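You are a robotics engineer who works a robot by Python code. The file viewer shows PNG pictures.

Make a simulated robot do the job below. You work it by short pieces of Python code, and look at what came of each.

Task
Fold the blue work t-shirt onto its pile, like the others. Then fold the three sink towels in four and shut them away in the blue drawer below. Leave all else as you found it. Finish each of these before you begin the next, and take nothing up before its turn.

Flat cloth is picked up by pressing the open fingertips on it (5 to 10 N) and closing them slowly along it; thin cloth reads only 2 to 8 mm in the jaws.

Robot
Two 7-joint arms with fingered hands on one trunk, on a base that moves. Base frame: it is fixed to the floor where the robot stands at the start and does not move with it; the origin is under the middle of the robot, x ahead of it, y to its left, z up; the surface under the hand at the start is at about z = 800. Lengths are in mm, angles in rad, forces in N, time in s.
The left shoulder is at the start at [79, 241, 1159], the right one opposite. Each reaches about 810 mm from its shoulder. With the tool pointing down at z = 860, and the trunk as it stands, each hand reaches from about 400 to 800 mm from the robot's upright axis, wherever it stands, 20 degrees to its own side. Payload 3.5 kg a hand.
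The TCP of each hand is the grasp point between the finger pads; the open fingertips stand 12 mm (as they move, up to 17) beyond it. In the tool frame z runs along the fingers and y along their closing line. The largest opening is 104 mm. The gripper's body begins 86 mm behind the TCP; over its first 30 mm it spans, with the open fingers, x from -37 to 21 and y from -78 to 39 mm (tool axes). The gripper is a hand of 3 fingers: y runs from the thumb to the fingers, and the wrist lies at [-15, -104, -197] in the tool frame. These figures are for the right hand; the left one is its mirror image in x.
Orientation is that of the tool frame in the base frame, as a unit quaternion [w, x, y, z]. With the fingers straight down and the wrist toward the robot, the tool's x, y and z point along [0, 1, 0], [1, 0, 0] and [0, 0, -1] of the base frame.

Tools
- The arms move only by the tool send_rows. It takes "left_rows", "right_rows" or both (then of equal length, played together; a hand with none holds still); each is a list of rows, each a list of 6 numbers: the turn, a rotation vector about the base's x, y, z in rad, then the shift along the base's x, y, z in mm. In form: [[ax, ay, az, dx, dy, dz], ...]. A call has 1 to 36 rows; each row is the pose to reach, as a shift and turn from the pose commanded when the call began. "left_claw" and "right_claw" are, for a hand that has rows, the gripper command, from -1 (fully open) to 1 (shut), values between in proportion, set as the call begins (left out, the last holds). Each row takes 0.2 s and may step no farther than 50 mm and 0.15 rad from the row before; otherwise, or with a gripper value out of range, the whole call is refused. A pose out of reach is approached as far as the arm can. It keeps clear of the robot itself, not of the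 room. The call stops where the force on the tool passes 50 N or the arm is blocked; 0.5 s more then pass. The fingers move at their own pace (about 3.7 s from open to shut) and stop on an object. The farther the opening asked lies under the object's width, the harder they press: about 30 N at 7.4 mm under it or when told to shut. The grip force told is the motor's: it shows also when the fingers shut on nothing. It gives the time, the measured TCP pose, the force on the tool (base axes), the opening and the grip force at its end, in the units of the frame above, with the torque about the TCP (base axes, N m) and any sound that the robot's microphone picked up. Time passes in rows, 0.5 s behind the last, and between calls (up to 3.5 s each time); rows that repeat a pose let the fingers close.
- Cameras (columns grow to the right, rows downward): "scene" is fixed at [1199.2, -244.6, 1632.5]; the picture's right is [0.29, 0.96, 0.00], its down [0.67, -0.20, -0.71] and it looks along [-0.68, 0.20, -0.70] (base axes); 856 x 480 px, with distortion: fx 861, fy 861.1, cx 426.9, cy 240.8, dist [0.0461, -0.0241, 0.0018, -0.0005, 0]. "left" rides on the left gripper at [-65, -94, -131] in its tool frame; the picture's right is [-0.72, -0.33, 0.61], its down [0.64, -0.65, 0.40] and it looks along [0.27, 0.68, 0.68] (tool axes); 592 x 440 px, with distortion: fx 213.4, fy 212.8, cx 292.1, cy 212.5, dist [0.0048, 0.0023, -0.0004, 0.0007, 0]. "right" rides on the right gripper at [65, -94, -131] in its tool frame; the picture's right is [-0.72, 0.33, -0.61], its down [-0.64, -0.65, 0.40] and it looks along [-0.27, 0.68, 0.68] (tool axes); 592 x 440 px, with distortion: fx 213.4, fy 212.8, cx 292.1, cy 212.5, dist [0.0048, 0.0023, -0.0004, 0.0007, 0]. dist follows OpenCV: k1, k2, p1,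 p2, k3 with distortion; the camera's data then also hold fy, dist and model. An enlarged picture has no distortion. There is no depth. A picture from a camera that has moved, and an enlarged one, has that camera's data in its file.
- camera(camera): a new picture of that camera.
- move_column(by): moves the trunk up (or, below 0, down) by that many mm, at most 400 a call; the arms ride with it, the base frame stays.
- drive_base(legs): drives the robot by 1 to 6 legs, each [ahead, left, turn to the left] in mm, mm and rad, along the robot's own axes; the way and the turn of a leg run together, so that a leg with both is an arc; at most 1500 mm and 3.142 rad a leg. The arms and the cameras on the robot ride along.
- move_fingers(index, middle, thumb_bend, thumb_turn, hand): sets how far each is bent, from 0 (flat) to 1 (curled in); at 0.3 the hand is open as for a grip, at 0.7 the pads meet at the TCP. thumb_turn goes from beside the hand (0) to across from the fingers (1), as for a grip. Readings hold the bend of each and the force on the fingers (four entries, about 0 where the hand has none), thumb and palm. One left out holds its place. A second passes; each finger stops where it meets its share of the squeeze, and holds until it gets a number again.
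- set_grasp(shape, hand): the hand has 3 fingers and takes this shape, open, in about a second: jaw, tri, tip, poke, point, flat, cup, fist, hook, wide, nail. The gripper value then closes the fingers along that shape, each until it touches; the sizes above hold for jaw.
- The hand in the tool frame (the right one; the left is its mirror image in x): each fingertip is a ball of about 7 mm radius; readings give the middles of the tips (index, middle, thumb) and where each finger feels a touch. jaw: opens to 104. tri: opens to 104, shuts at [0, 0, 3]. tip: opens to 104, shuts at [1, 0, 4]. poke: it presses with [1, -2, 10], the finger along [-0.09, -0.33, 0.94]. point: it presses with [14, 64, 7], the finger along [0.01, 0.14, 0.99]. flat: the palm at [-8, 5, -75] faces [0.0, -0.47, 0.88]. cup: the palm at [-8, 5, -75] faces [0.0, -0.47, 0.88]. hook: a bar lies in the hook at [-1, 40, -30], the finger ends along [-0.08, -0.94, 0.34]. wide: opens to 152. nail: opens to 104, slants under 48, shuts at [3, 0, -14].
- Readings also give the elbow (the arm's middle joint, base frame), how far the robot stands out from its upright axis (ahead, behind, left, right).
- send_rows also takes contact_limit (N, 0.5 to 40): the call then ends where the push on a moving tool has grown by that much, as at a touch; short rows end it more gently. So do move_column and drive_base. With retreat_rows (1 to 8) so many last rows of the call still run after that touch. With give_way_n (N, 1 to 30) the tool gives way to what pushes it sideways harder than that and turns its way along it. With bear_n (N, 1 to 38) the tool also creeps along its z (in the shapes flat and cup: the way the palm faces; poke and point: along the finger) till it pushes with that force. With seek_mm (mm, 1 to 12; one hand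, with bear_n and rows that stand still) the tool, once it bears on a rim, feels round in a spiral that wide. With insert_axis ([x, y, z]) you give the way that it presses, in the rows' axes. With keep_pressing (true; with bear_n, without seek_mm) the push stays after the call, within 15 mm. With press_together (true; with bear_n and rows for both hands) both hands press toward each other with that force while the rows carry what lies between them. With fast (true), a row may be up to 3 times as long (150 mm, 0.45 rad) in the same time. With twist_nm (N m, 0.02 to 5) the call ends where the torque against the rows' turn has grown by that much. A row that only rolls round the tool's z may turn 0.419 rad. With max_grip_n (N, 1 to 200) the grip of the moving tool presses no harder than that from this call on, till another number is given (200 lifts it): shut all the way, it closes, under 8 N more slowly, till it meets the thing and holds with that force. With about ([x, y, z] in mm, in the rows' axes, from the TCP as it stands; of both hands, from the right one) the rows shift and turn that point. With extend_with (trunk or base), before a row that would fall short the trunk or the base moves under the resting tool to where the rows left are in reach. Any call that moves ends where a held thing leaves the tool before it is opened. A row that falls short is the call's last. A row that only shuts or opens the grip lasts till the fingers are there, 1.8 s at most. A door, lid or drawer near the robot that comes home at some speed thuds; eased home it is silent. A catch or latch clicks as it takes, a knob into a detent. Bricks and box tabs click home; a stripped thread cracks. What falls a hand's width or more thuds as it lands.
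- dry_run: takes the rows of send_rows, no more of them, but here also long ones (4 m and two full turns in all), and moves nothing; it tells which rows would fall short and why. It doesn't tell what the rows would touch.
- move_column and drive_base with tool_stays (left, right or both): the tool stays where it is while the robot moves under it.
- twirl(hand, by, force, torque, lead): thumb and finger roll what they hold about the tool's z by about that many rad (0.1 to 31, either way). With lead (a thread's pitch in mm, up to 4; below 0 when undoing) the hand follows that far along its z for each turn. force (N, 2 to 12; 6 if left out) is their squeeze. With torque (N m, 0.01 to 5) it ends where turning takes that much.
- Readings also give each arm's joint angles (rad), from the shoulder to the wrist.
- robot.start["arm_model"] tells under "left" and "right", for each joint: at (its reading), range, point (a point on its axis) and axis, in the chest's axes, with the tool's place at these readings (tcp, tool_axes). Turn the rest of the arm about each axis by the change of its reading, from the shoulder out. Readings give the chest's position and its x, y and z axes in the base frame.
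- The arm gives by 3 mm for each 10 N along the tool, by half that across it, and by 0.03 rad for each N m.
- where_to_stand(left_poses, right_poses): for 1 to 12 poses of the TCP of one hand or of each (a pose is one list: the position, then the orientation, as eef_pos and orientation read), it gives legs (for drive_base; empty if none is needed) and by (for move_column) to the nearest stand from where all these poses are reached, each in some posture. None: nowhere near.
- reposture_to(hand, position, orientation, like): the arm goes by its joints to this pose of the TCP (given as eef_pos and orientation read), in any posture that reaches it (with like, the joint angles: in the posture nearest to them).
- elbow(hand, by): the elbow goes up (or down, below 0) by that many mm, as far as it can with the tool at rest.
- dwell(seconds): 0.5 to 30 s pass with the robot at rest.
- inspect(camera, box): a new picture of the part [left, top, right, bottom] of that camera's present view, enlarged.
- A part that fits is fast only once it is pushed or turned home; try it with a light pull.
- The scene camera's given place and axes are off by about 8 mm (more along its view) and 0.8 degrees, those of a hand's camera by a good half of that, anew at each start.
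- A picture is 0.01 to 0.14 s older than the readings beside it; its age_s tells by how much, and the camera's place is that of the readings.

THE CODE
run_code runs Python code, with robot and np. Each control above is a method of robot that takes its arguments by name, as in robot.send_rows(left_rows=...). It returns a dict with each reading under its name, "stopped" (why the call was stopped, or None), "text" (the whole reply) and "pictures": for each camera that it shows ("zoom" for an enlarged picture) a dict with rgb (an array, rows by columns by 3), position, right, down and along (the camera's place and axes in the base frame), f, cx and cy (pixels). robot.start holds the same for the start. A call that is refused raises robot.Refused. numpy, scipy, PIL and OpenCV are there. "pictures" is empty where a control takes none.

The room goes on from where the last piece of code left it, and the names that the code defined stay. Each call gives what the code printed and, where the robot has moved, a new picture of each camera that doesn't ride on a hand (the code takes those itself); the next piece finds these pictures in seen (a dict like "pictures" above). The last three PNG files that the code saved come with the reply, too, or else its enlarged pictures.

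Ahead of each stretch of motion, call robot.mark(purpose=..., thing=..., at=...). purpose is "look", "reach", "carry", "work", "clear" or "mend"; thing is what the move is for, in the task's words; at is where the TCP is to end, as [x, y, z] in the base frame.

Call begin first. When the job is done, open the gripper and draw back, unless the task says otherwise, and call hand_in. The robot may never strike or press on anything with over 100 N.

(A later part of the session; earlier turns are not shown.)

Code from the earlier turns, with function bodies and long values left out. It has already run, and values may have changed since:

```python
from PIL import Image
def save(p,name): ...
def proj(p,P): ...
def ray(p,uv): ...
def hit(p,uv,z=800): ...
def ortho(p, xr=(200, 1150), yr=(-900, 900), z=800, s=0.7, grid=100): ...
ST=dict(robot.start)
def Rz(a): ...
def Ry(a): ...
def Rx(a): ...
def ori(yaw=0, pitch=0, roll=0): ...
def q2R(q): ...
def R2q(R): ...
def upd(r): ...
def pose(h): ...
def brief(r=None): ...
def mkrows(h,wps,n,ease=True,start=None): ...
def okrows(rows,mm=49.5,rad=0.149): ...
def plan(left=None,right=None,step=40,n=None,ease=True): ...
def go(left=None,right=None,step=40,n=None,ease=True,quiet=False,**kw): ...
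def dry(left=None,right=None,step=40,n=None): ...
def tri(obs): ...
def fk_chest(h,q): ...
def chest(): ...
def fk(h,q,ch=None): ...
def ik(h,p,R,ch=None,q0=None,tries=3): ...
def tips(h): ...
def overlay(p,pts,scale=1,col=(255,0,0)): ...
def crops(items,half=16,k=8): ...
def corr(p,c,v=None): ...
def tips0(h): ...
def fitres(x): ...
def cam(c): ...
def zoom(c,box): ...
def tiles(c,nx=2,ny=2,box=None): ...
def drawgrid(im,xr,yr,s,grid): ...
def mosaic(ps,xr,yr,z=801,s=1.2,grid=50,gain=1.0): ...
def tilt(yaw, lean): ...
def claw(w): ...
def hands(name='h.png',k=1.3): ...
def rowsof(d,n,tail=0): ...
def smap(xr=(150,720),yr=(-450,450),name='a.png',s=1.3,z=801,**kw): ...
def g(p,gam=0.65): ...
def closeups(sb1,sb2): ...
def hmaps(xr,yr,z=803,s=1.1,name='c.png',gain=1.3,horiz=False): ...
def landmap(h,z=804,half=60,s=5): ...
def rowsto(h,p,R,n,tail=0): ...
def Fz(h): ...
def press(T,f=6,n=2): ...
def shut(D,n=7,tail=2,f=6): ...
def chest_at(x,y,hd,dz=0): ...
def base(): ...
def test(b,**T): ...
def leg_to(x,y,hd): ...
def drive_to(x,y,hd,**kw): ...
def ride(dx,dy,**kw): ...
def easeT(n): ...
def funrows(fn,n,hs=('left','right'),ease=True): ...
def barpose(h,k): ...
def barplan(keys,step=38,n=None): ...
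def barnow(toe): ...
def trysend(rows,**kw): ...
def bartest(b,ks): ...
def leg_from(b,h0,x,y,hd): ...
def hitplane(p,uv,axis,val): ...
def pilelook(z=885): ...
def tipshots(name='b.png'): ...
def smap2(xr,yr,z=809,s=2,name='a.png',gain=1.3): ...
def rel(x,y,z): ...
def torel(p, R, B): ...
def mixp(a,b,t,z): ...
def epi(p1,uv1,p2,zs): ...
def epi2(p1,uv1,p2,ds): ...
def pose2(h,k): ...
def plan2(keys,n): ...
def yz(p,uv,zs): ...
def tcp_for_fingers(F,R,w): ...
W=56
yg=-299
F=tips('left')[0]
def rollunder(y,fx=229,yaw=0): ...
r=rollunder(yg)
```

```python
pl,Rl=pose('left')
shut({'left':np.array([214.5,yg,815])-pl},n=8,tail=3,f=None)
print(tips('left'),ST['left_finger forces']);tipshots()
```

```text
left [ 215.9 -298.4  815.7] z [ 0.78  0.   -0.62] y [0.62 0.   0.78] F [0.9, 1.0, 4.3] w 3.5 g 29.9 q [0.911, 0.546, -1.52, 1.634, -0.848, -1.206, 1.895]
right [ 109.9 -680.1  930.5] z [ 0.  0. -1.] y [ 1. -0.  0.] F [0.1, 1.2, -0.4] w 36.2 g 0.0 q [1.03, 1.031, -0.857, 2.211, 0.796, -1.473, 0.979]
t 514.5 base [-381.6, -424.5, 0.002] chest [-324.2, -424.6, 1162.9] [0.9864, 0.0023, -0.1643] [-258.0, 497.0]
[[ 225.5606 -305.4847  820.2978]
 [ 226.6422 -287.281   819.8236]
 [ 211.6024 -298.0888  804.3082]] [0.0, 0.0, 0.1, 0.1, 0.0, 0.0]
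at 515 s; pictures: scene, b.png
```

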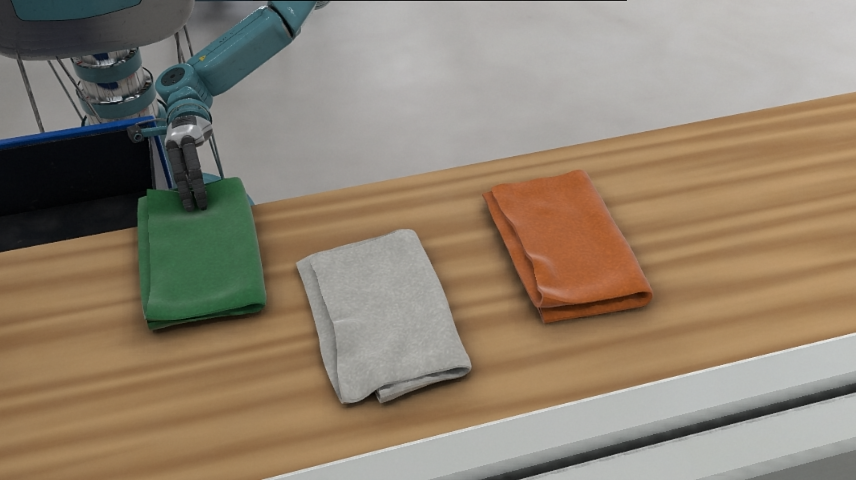

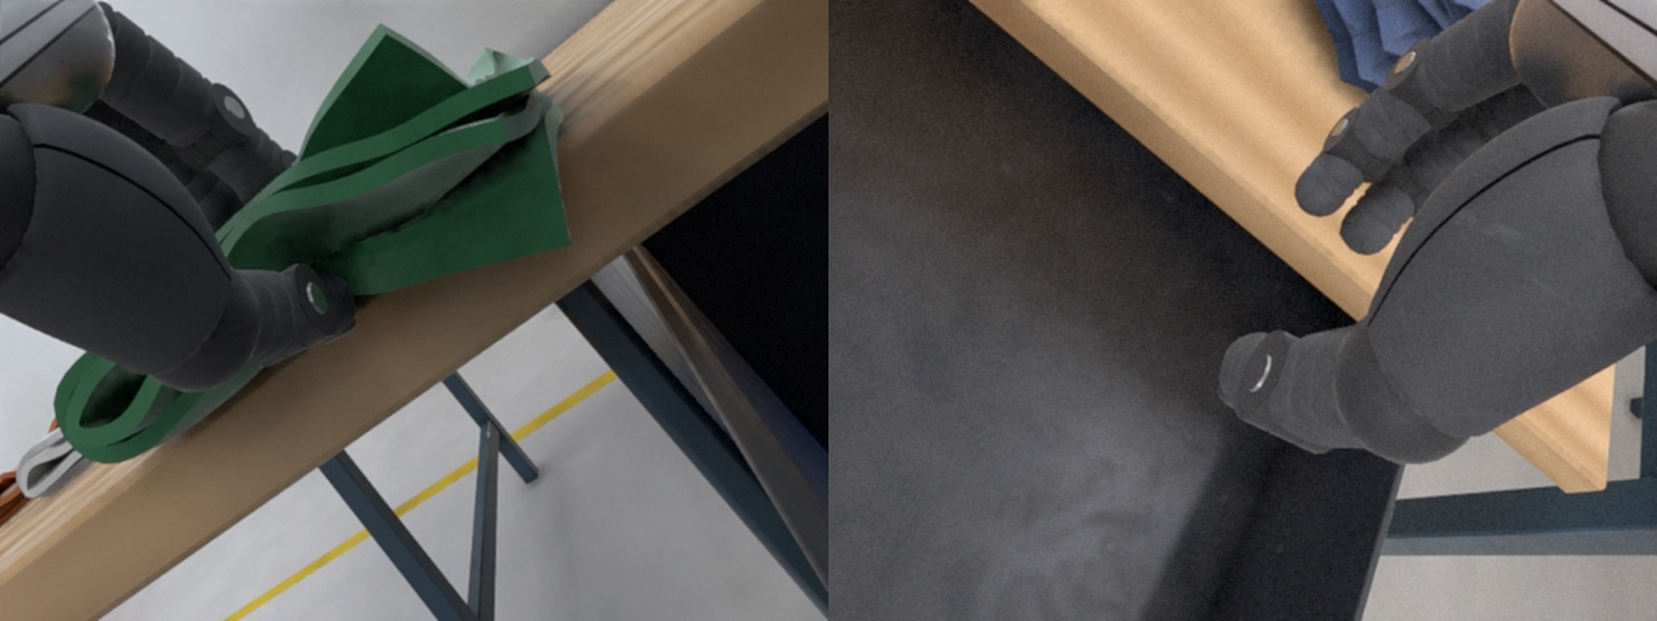

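```python
a=zoom('left',[265,195,385,285]);Image.fromarray(g(a,.45)).resize((1184,888),Image.LANCZOS).save('a.png')
p=proj(cam('right'),np.array([[212,-310,808.]]))[0];print(p)
b=zoom('right',[max(0,p[0]-45),max(0,p[1]-35),p[0]+45,p[1]+35]);Image.fromarray(g(b,.6)).resize((1184,888),Image.LANCZOS).save('b.png')
```

```text
[-27.4184 -10.9728]
at 515 s; pictures: a.png, b.png
```

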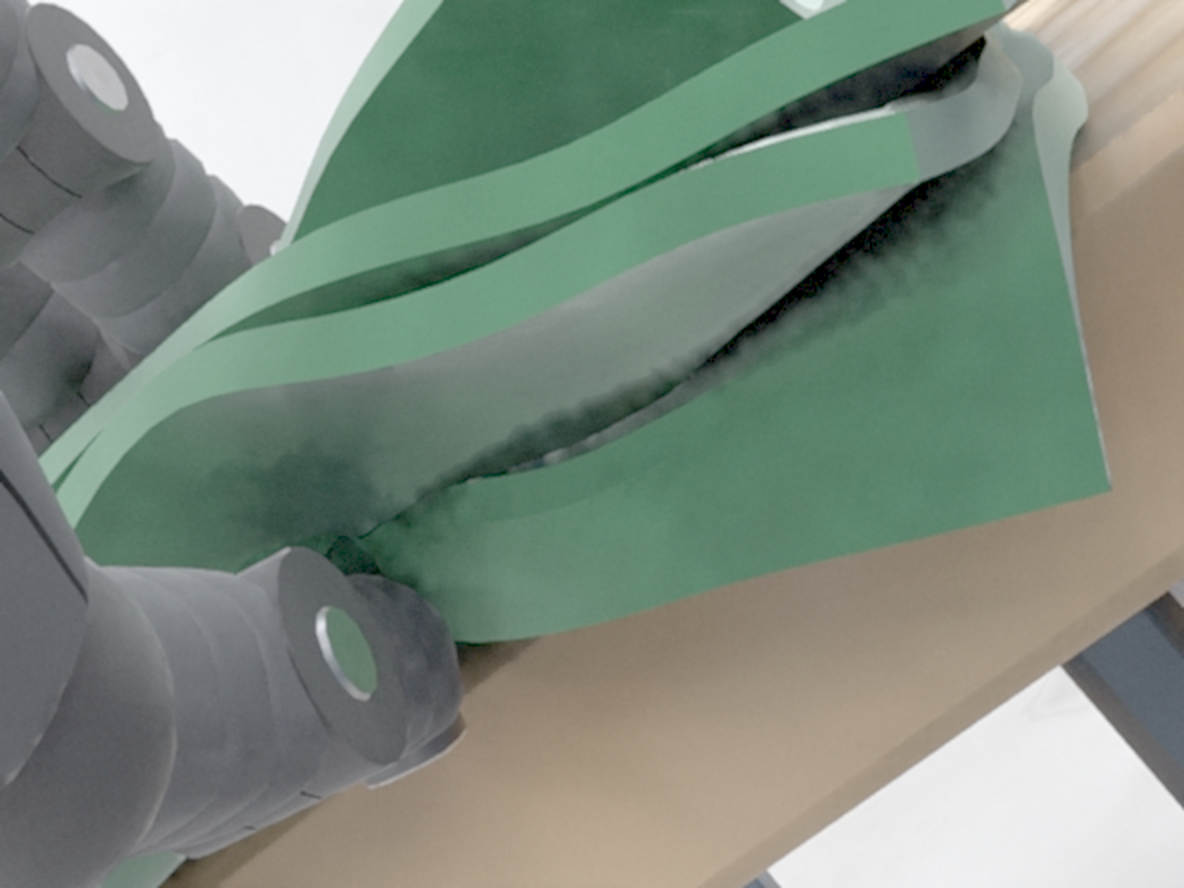

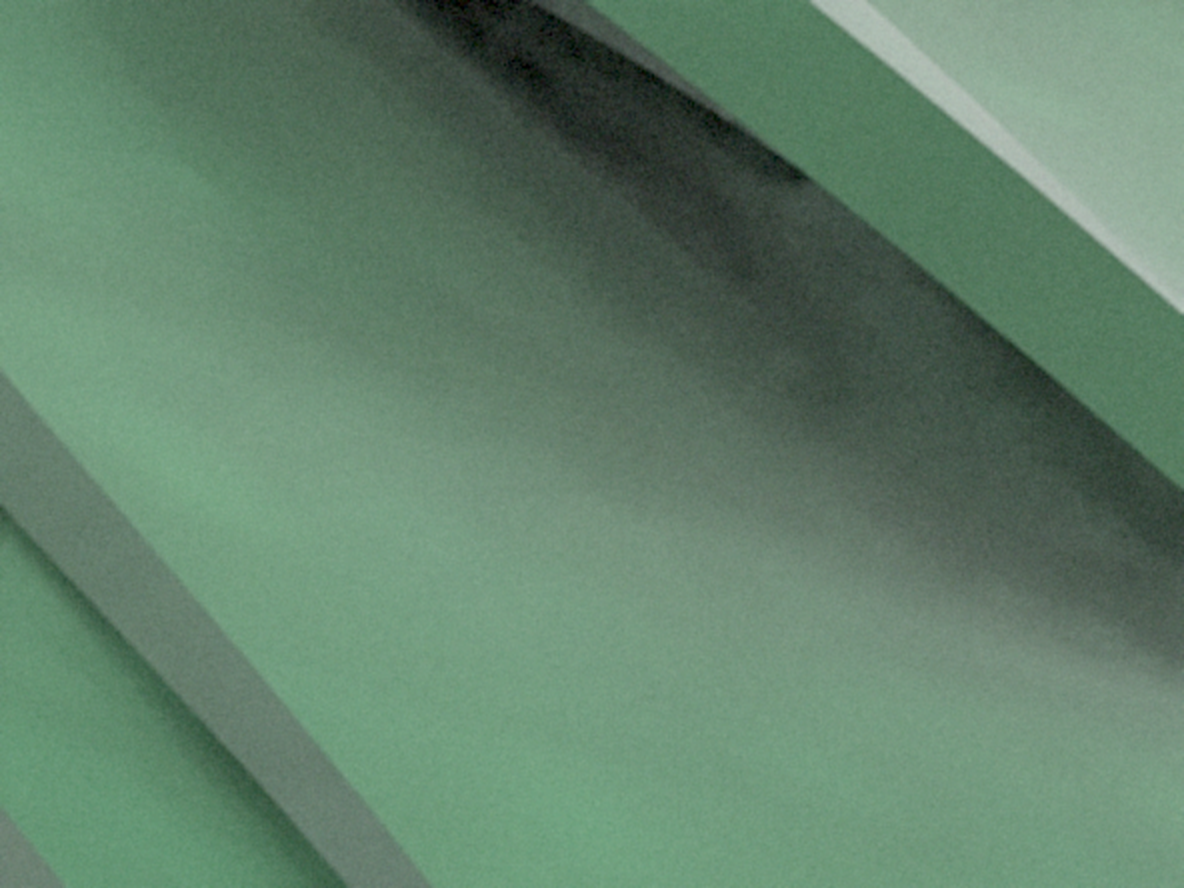

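```python
robot.mark(purpose='mend',thing='green sink towel',at=[214,-299,815])
pl,Rl=pose('left');R1=ori(0,56)
rows=plan([((213,yg,812),ori(0,53)),((218,yg,808),ori(0,55)),((229,yg,806),R1)],None,n=10,ease=False)
r=trysend(rows,left_claw=claw(W))
print(tips('left'))
a=zoom('left',[230,170,400,300]);Image.fromarray(g(a,.5)).resize((1184,888),Image.LANCZOS).save('a.png')
```

```text
left [ 228.2 -299.1  803.6] z [ 0.82 -0.   -0.57] y [ 0.57 -0.    0.82] F [-0.6, 1.0, -2.1] w 56.6 g 0.1 q [0.892, 0.496, -1.529, 1.496, -0.965, -1.182, 2.007]
right [ 110.1 -680.   930.4] z [ 0.  0. -1.] y [ 1. -0.  0.] F [0.2, 1.2, -0.5] w 36.2 g 0.1 q [1.03, 1.031, -0.857, 2.211, 0.798, -1.475, 0.979]
t 516.8 base [-381.6, -424.5, 0.002] chest [-323.9, -424.5, 1162.8] [0.9864, 0.0023, -0.1646] [-258.0, 497.0]
[[ 250.6933 -305.4728  830.2229]
 [ 250.9577 -288.1735  829.4716]
 [ 209.5656 -298.6391  771.5046]]
at 517 s; pictures: scene, a.png
```

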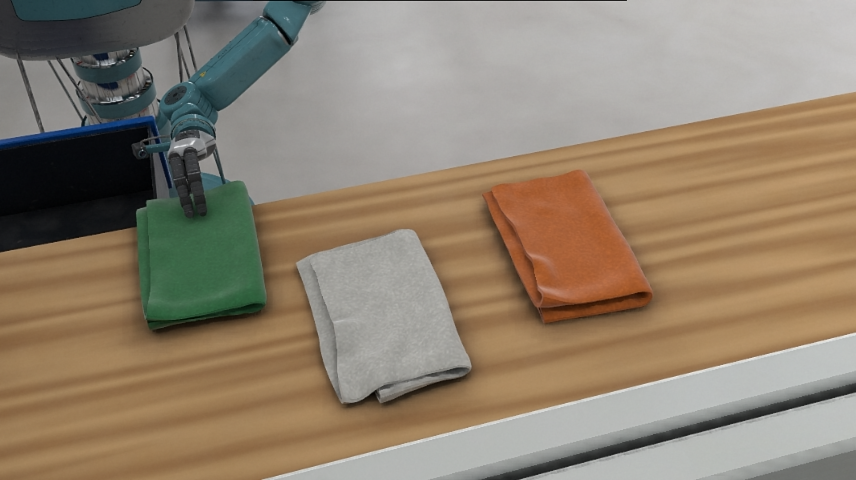

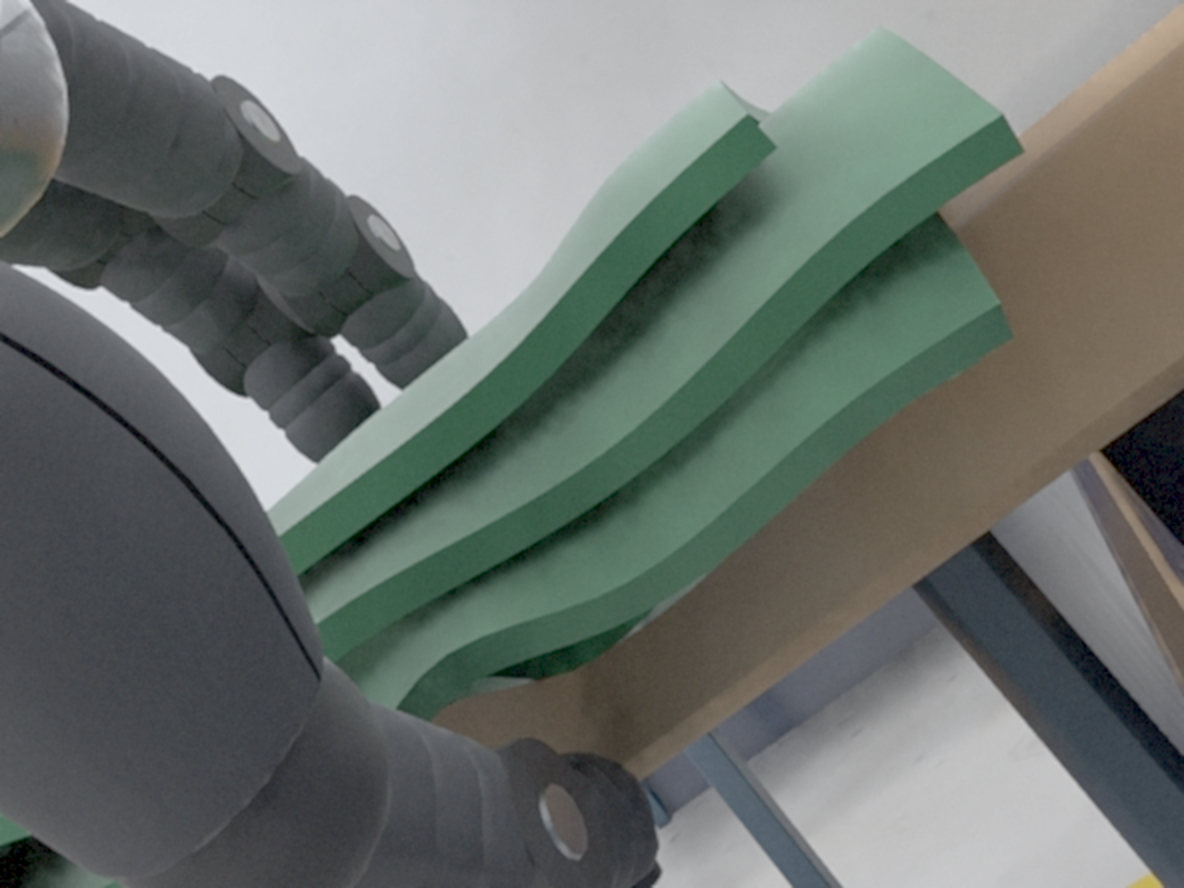

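```python
pl,Rl=pose('left')
go([(pl+[0,0,-9.5],None),(pl+[-5,0,-10.5],None),(pl+[-18,0,-10.5],None)],None,n=5)
print(tips('left'))
pl,Rl=pose('left')
shut({'left':np.array([214,yg,814])-pl},n=9,tail=3,f=None)
print(tips('left'))
a=zoom('left',[230,170,400,300]);Image.fromarray(g(a,.5)).resize((1184,888),Image.LANCZOS).save('a.png')
```

```text
left [ 210.4 -299.2  793.3] z [ 0.83 -0.   -0.56] y [ 0.56 -0.    0.83] F [-0.2, 1.3, 1.1] w 56.6 g 0.0 q [0.866, 0.501, -1.559, 1.51, -0.997, -1.227, 2.028]
right [ 110.  -679.9  930.4] z [ 0.  0. -1.] y [ 1. -0.  0.] F [0.9, 1.7, -0.3] w 36.2 g 0.1 q [1.026, 1.031, -0.859, 2.21, 0.794, -1.471, 0.979]
t 518.3 base [-381.6, -424.5, 0.002] chest [-324.3, -424.4, 1163.8] [0.9865, 0.0024, -0.1637] [-258.0, 497.0]
[[ 234.2053 -305.0773  820.993 ]
 [ 234.3174 -288.5776  821.4374]
 [ 191.9689 -298.7394  761.0874]]
left [ 214.4 -299.   816.3] z [ 0.83 -0.   -0.56] y [ 0.56 -0.    0.83] F [1.4, 1.6, 4.1] w 1.3 g 29.6 q [0.887, 0.531, -1.532, 1.583, -0.962, -1.223, 1.969]
right [ 109.8 -680.1  930.5] z [ 0.  0. -1.] y [ 1. -0.  0.] F [0.8, 1.6, -0.2] w 36.2 g 0.0 q [1.026, 1.031, -0.859, 2.21, 0.794, -1.471, 0.979]
t 521.1 base [-381.6, -424.5, 0.002] chest [-324.6, -424.6, 1163.8] [0.9866, 0.0023, -0.1634] [-258.0, 497.0]
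[[ 224.017  -304.6157  820.8975]
 [ 223.5678 -289.8153  820.0045]
 [ 210.6589 -298.3999  804.3433]]
at 521 s; pictures: scene, a.png
```

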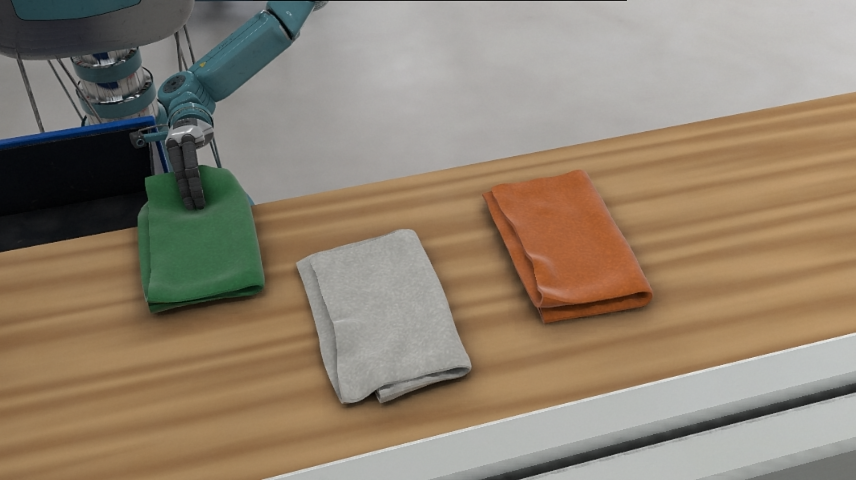

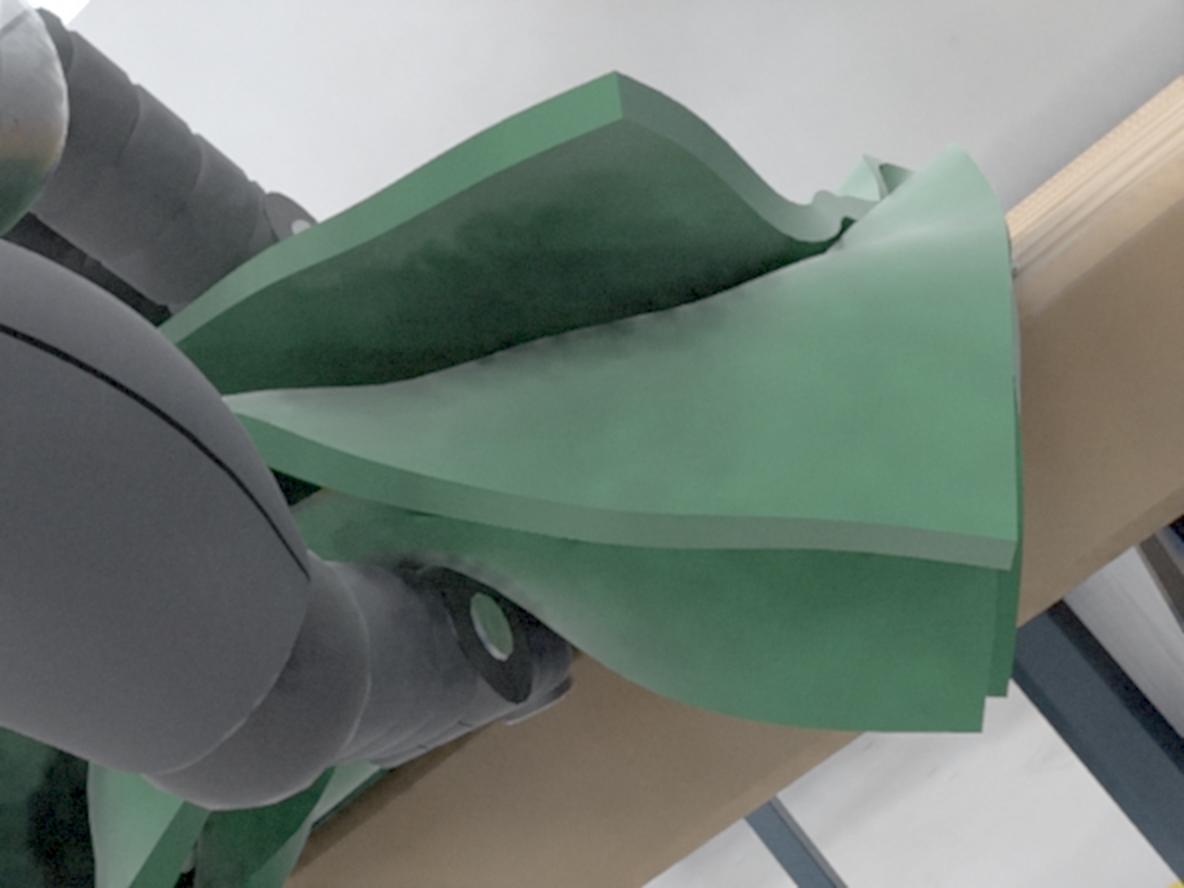

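```python
robot.mark(purpose='carry',thing='green sink towel',at=[70,-620,655])
L=[((218,yg,850),ori(0,50)),((235,yg,950),ori(0,36)),((240,yg,1060),ori(0,22))]
r=trysend(plan(L,None,n=10))
Z=zoom('scene',[60,0,360,260]);Image.fromarray(g(Z,.7)).save('a.png');hands()
```

```text
left [ 239.7 -299.3 1057.6] z [ 0.37  0.   -0.93] y [ 0.93 -0.    0.37] F [-1.3, 0.7, -2.2] w 0.0 g 30.0 q [1.522, 0.571, -1.159, 1.876, 0.529, -1.485, 1.119]
right [ 110.1 -680.   930.3] z [ 0.  0. -1.] y [ 1. -0.  0.] F [1.1, 0.6, -0.1] w 36.2 g 0.1 q [1.03, 1.031, -0.857, 2.211, 0.796, -1.475, 0.979]
t 523.8 base [-381.6, -424.5, 0.002] chest [-323.9, -424.4, 1162.8] [0.9864, 0.0023, -0.1646] [-258.0, 497.0]
at 524 s; pictures: scene, a.png, h.png
```

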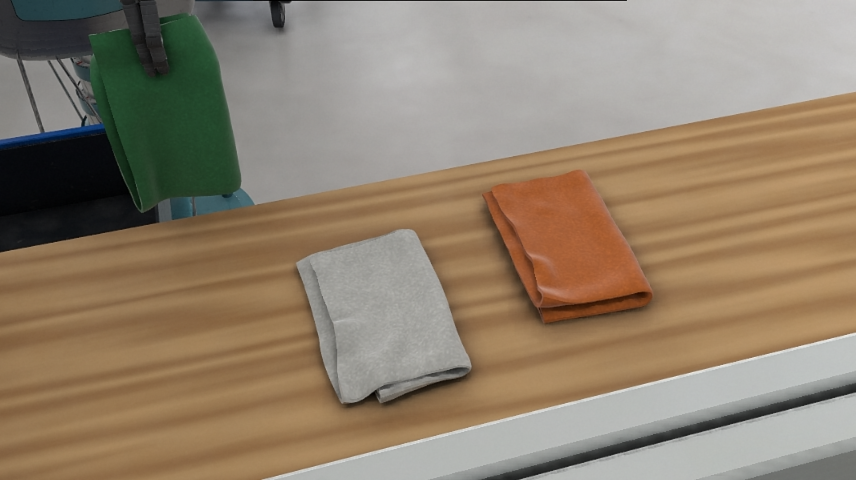

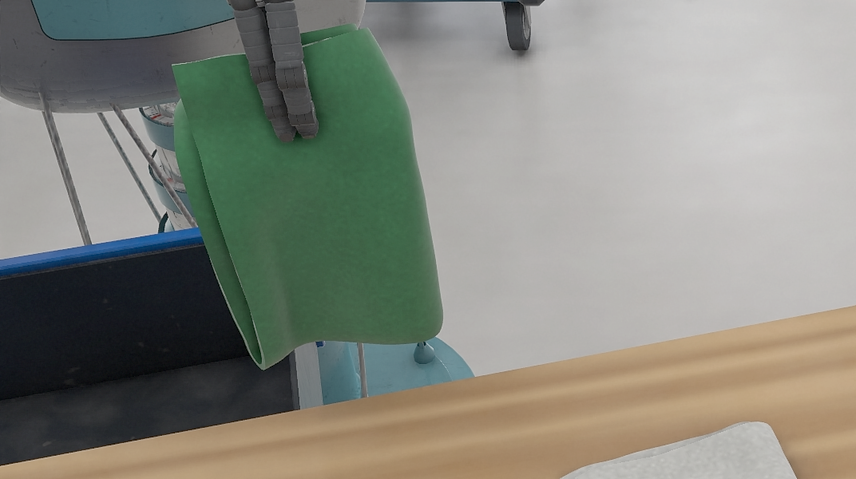

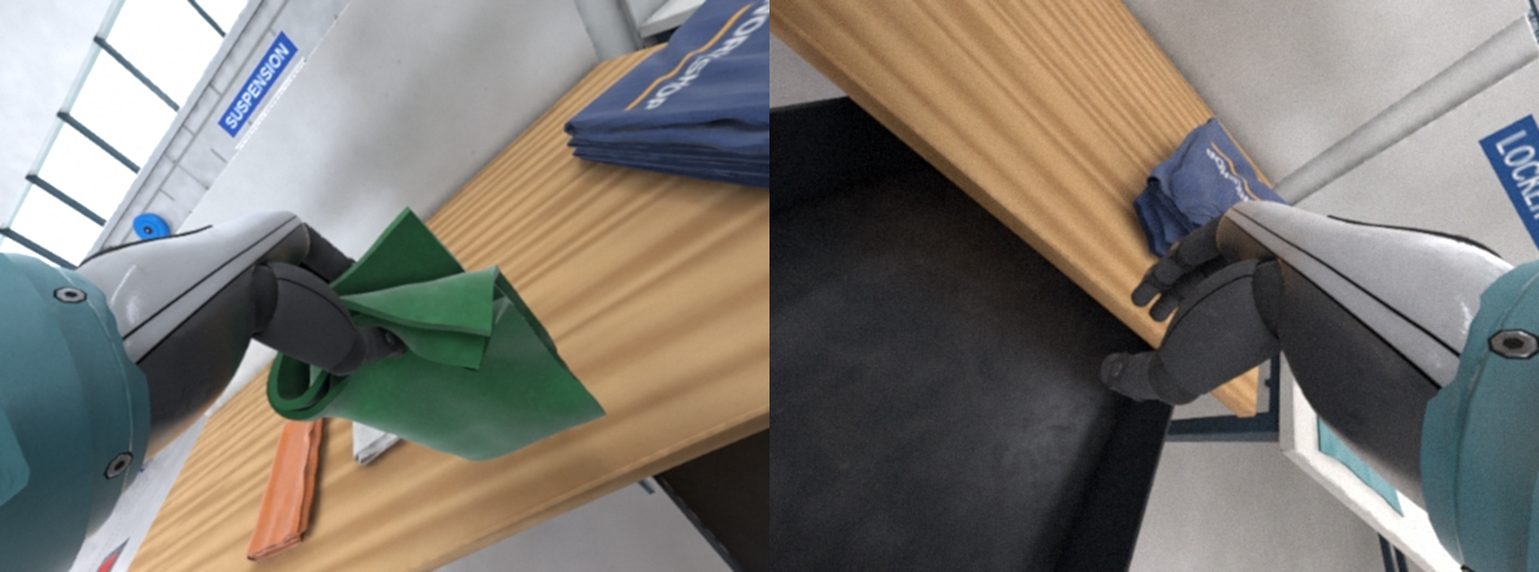

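```python
S=cam('scene');print([np.round(hitplane(S,uv,0,255)) for uv in [(200,197),(142,212),(240,192)]])
def leg_between(a,b):
    th=np.radians(b[2]-a[2]);d=(Rz(-a[2])@np.array([b[0]-a[0],b[1]-a[1],0]))[:2]
    if abs(th)>1e-4:
        V=np.array([[np.sin(th),-(1-np.cos(th))],[1-np.cos(th),np.sin(th)]])/th;d=np.linalg.solve(V,d)
    return [float(d[0]),float(d[1]),float(th)]
def path_pts(a,l,n=6):
    out=[]
    for t in np.linspace(0,1,n+1)[1:]:
        th=l[2]*t;V=np.array([[np.sin(th),-(1-np.cos(th))],[1-np.cos(th),np.sin(th)]])/th if abs(th)>1e-5 else np.eye(2)
        p=np.array(a[:2])+(Rz(a[2])@np.append(V@np.array(l[:2])*t,0))[:2];out.append((p,a[2]+np.degrees(th)))
    return out
b0,h0=base();A=(b0[0],b0[1],h0);BP=(-150,-100,-80)
l=leg_between(A,BP);print(l,leg_to(*BP))
for p,h in path_pts(A,l,8): print(p.round(),round(h),'corner',round(np.linalg.norm(p-[-103,-345])),'TCP',(p+(Rz(h)@[621,125,0])[:2]).round())
```

```text
[array([ 255., -285.,  853.]), array([ 255., -362.,  846.]), array([ 255., -233.,  849.])]
[-33.34392092563987, 431.83672354268157, -1.3986633969874795] [-33.34392092563987, 431.83672354268157, -1.3986633969874795]
[-381. -370.] -10 corner 279 TCP [ 252. -354.]
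[-371. -317.] -20 corner 270 TCP [ 255. -411.]
[-352. -267.] -30 corner 261 TCP [ 248. -468.]
[-325. -220.] -40 corner 255 TCP [ 231. -523.]
[-290. -179.] -50 corner 250 TCP [ 205. -574.]
[-248. -145.] -60 corner 247 TCP [ 171. -620.]
[-201. -118.] -70 corner 247 TCP [ 129. -659.]
[-150. -100.] -80 corner 249 TCP [  81. -690.]
at 528 s; pictures: none, as the robot has not moved
```

```python
drive_to(*BP)
a,b=hands()
Image.fromarray(np.hstack([g(a,.5),g(b,.5)])).resize((1776,660),Image.LANCZOS).save('a.png')
```

```text
leg [-33.344 431.837  -1.399]
left [  66.5 -702.3 1057.5] z [ 0.06 -0.37 -0.93] y [ 0.14 -0.92  0.37] F [0.3, 1.1, -1.2] w 0.0 g 30.1 q [1.522, 0.571, -1.159, 1.876, 0.529, -1.487, 1.119]
right [-329.3 -630.5  930.5] z [ 0. -0. -1.] y [ 0.15 -0.99  0.  ] F [1.1, 0.7, 0.3] w 36.2 g 0.1 q [1.03, 1.031, -0.857, 2.211, 0.796, -1.475, 0.979]
t 532.4 base [-149.7, -103.4, -1.42] chest [-140.7, -163.4, 1162.9] [0.1481, -0.9752, -0.1644] [-257.0, 497.0]
(array([-149.7, -103.4]), np.float64(-81.36752919758014))
at 533 s; pictures: scene, h.png, a.png
```

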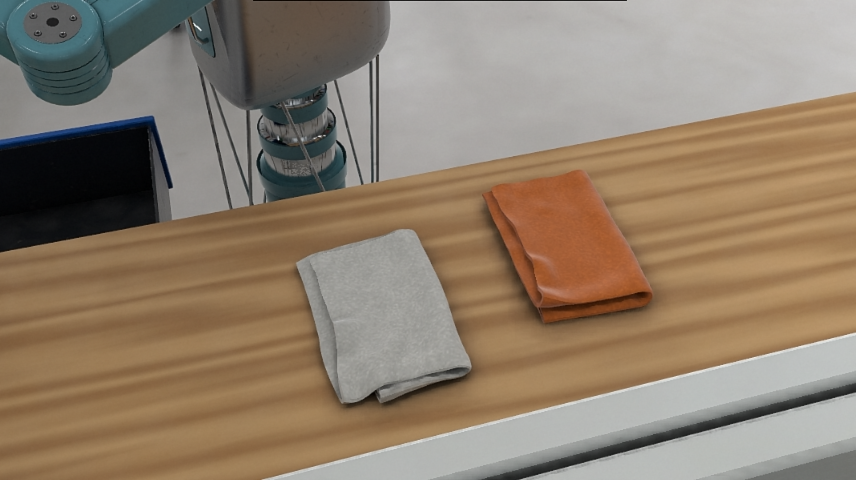

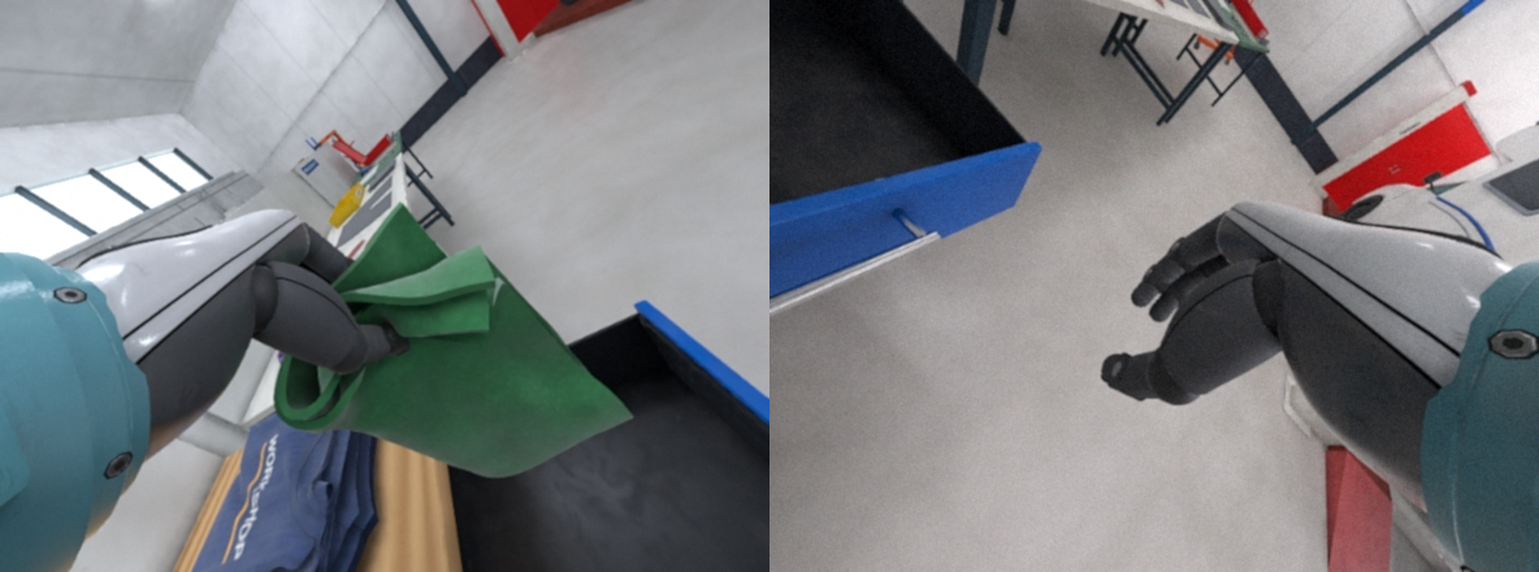

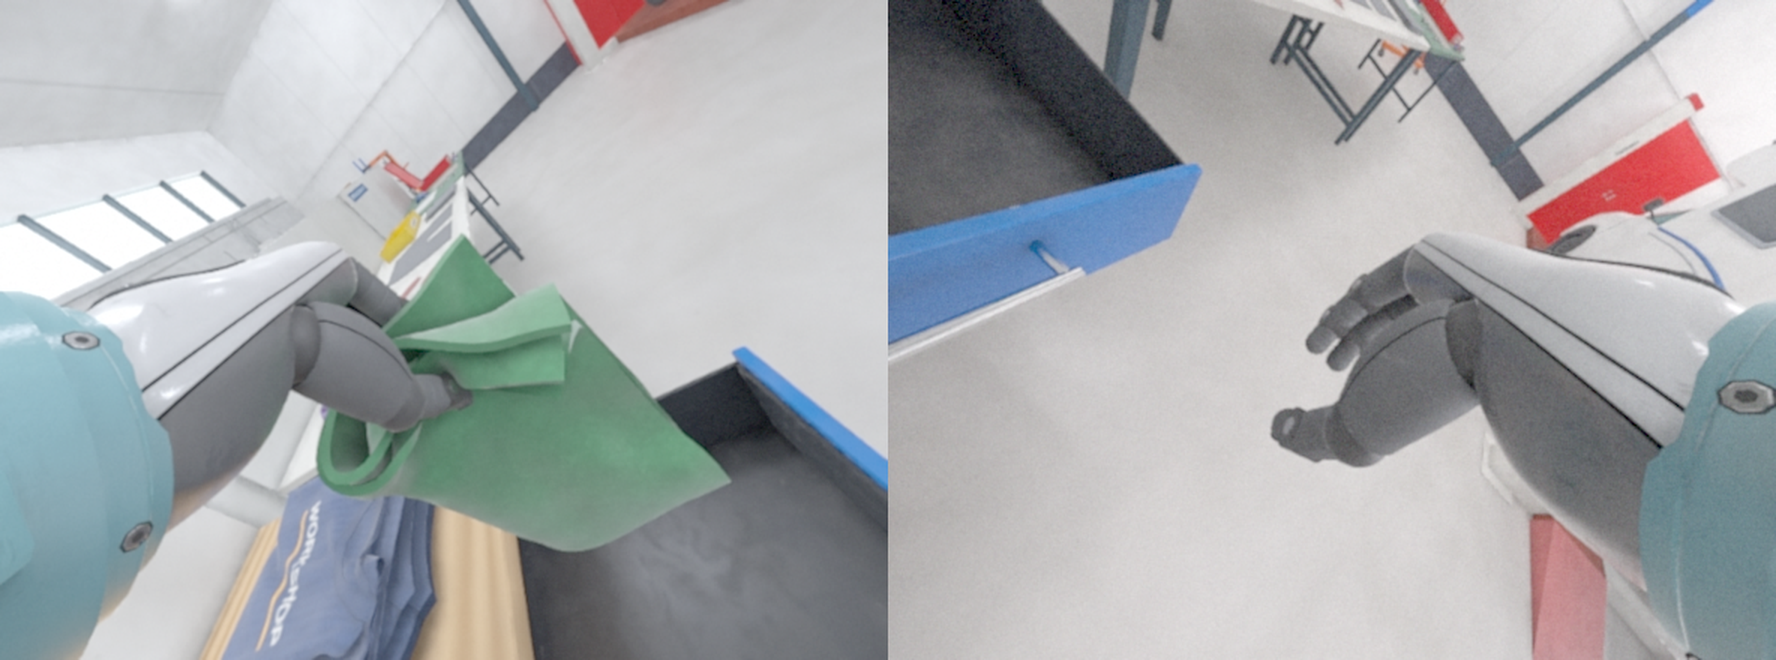

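```python
def laypath(z0,L=207,yb=-808,x=72):
    # z0: surface it is laid on
    return [((x,yb+35,z0+L+110),ori(-88,22)),((x,yb+20,z0+L+8),ori(-90,22)),((x,yb+70,z0+L-20),ori(-90,20)),((x,yb+130,z0+142),ori(-90,17)),((x,yb+180,z0+80),ori(-90,14)),((x,yb+L-5,z0+31),ori(-90,12))]
rows=plan(laypath(622),None,n=18)
r=trysend(rows);print(ST['left_elbow'] if 'left_elbow' in ST else [k for k in ST if 'elbow' in k])
a,b=hands()
Image.fromarray(np.hstack([g(a,.55),g(b,.55)])).resize((1776,660),Image.LANCZOS).save('a.png')
```

```text
left [  72.7 -607.   653.4] z [ 0.   -0.21 -0.98] y [-0.   -0.98  0.21] F [0.4, 1.3, 2.1] w 0.0 g 30.3 q [0.764, 0.576, -1.342, 1.513, -0.138, -0.798, 1.361]
right [-329.2 -630.4  930.4] z [ 0. -0. -1.] y [ 0.15 -0.99  0.  ] F [0.9, -0.1, 0.1] w 36.2 g 0.0 q [1.03, 1.031, -0.857, 2.211, 0.796, -1.473, 0.979]
t 538.9 base [-149.5, -103.3, -1.42] chest [-140.6, -163.3, 1162.9] [0.1479, -0.9753, -0.1644] [-257.0, 497.0]
[263.0, -281.0, 942.0]
at 539 s; pictures: scene, h.png, a.png
```

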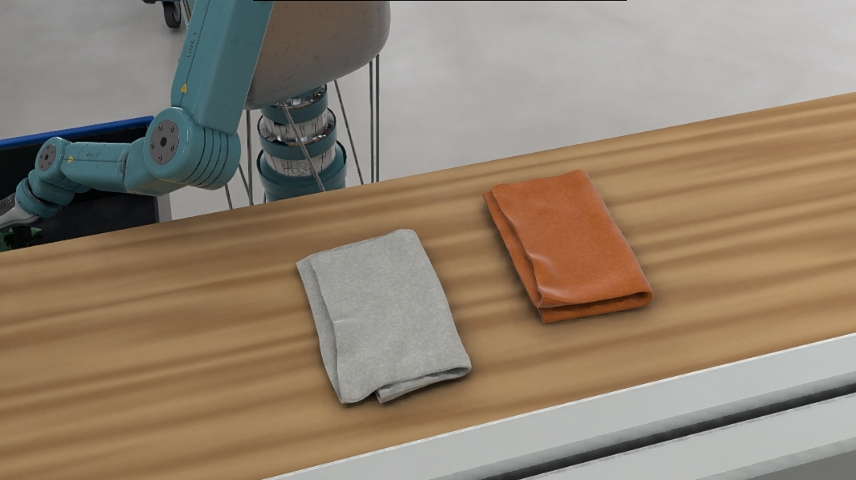

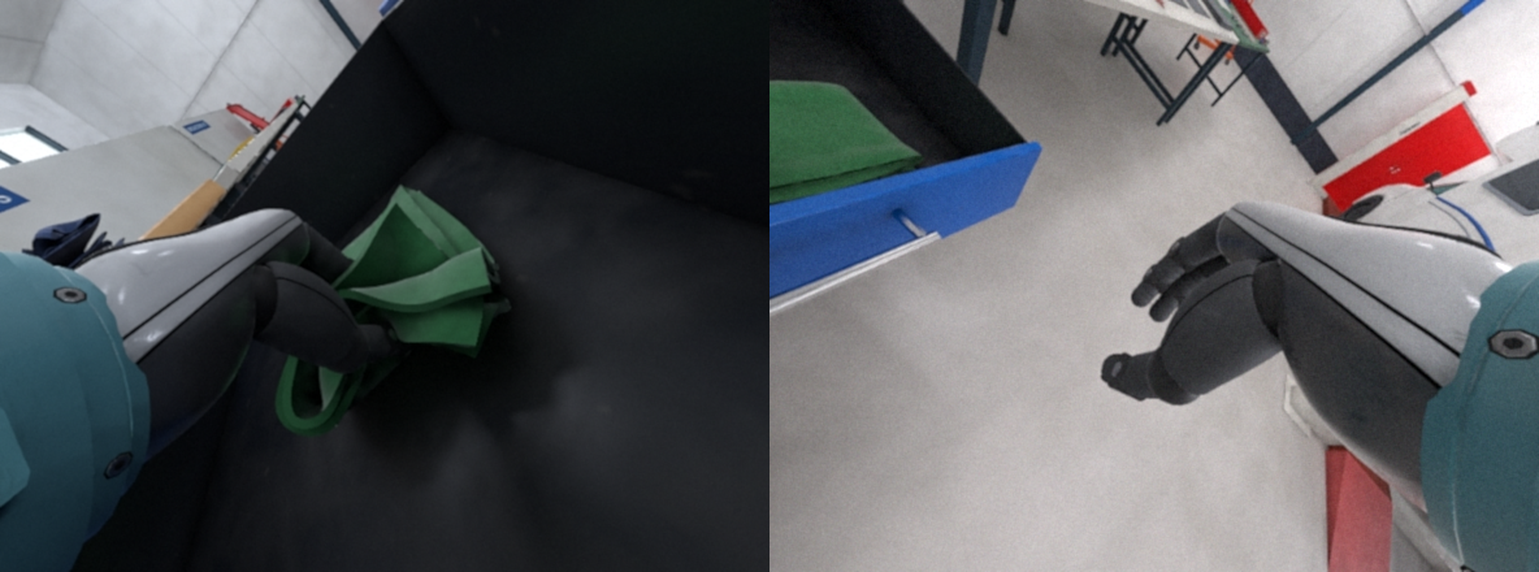

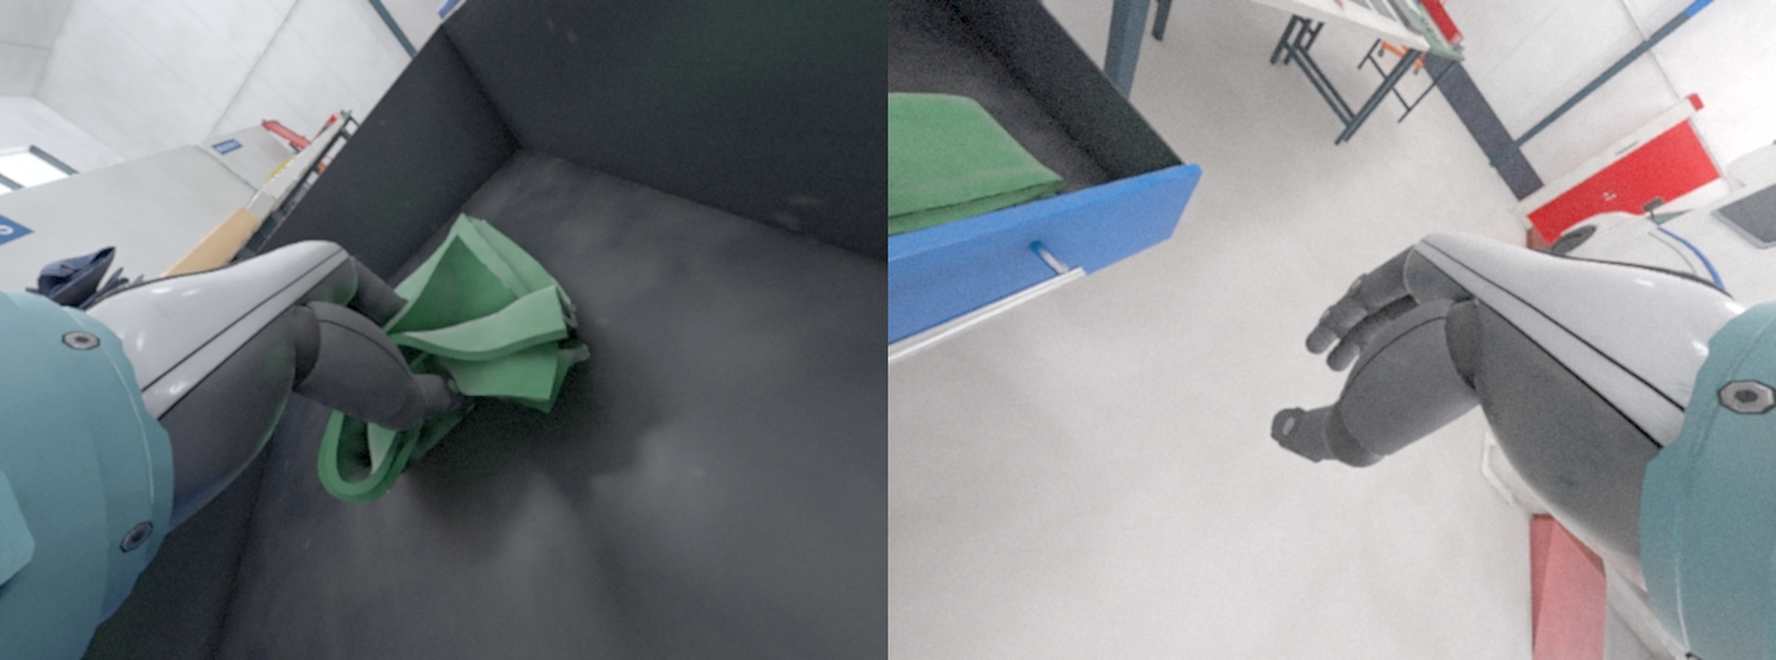

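```python
robot.mark(purpose='clear',thing='green sink towel',at=[72,-600,900])
r=upd(robot.send_rows(left_rows=rowsof([0,20,3],7,1),left_claw=claw(W)))
pl,Rl=pose('left')
L=[(pl+[0,25,4],ori(-90,10)),(pl+[0,45,12],ori(-90,7)),(pl+[0,45,60],ori(-90,4)),((72,-575,800),ori(-88,2)),((80,-590,900),ori(-84,0))]
r=trysend(plan(L,None,n=11))
a,b=hands()
Image.fromarray(np.hstack([g(a,.55),g(b,.55)])).resize((1776,660),Image.LANCZOS).save('a.png')
hmaps((-110,260),(-880,-480),z=640,s=1.7,horiz=True,gain=1.8)
```

```text
left [  80.2 -589.6  900.3] z [-0.01 -0.   -1.  ] y [ 0.1  -0.99  0.  ] F [-0.5, 0.7, 0.0] w 56.0 g 0.0 q [1.187, 0.735, -1.138, 2.086, 0.646, -1.522, 1.126]
right [-329.2 -630.5  930.4] z [ 0. -0. -1.] y [ 0.15 -0.99  0.  ] F [1.0, 0.0, 0.2] w 36.2 g 0.0 q [1.03, 1.031, -0.857, 2.211, 0.798, -1.475, 0.979]
t 543.9 base [-149.5, -103.3, -1.42] chest [-140.5, -163.5, 1162.7] [0.1479, -0.9752, -0.1647] [-257.0, 497.0]
at 544 s; pictures: scene, h.png, a.png, c.png
```

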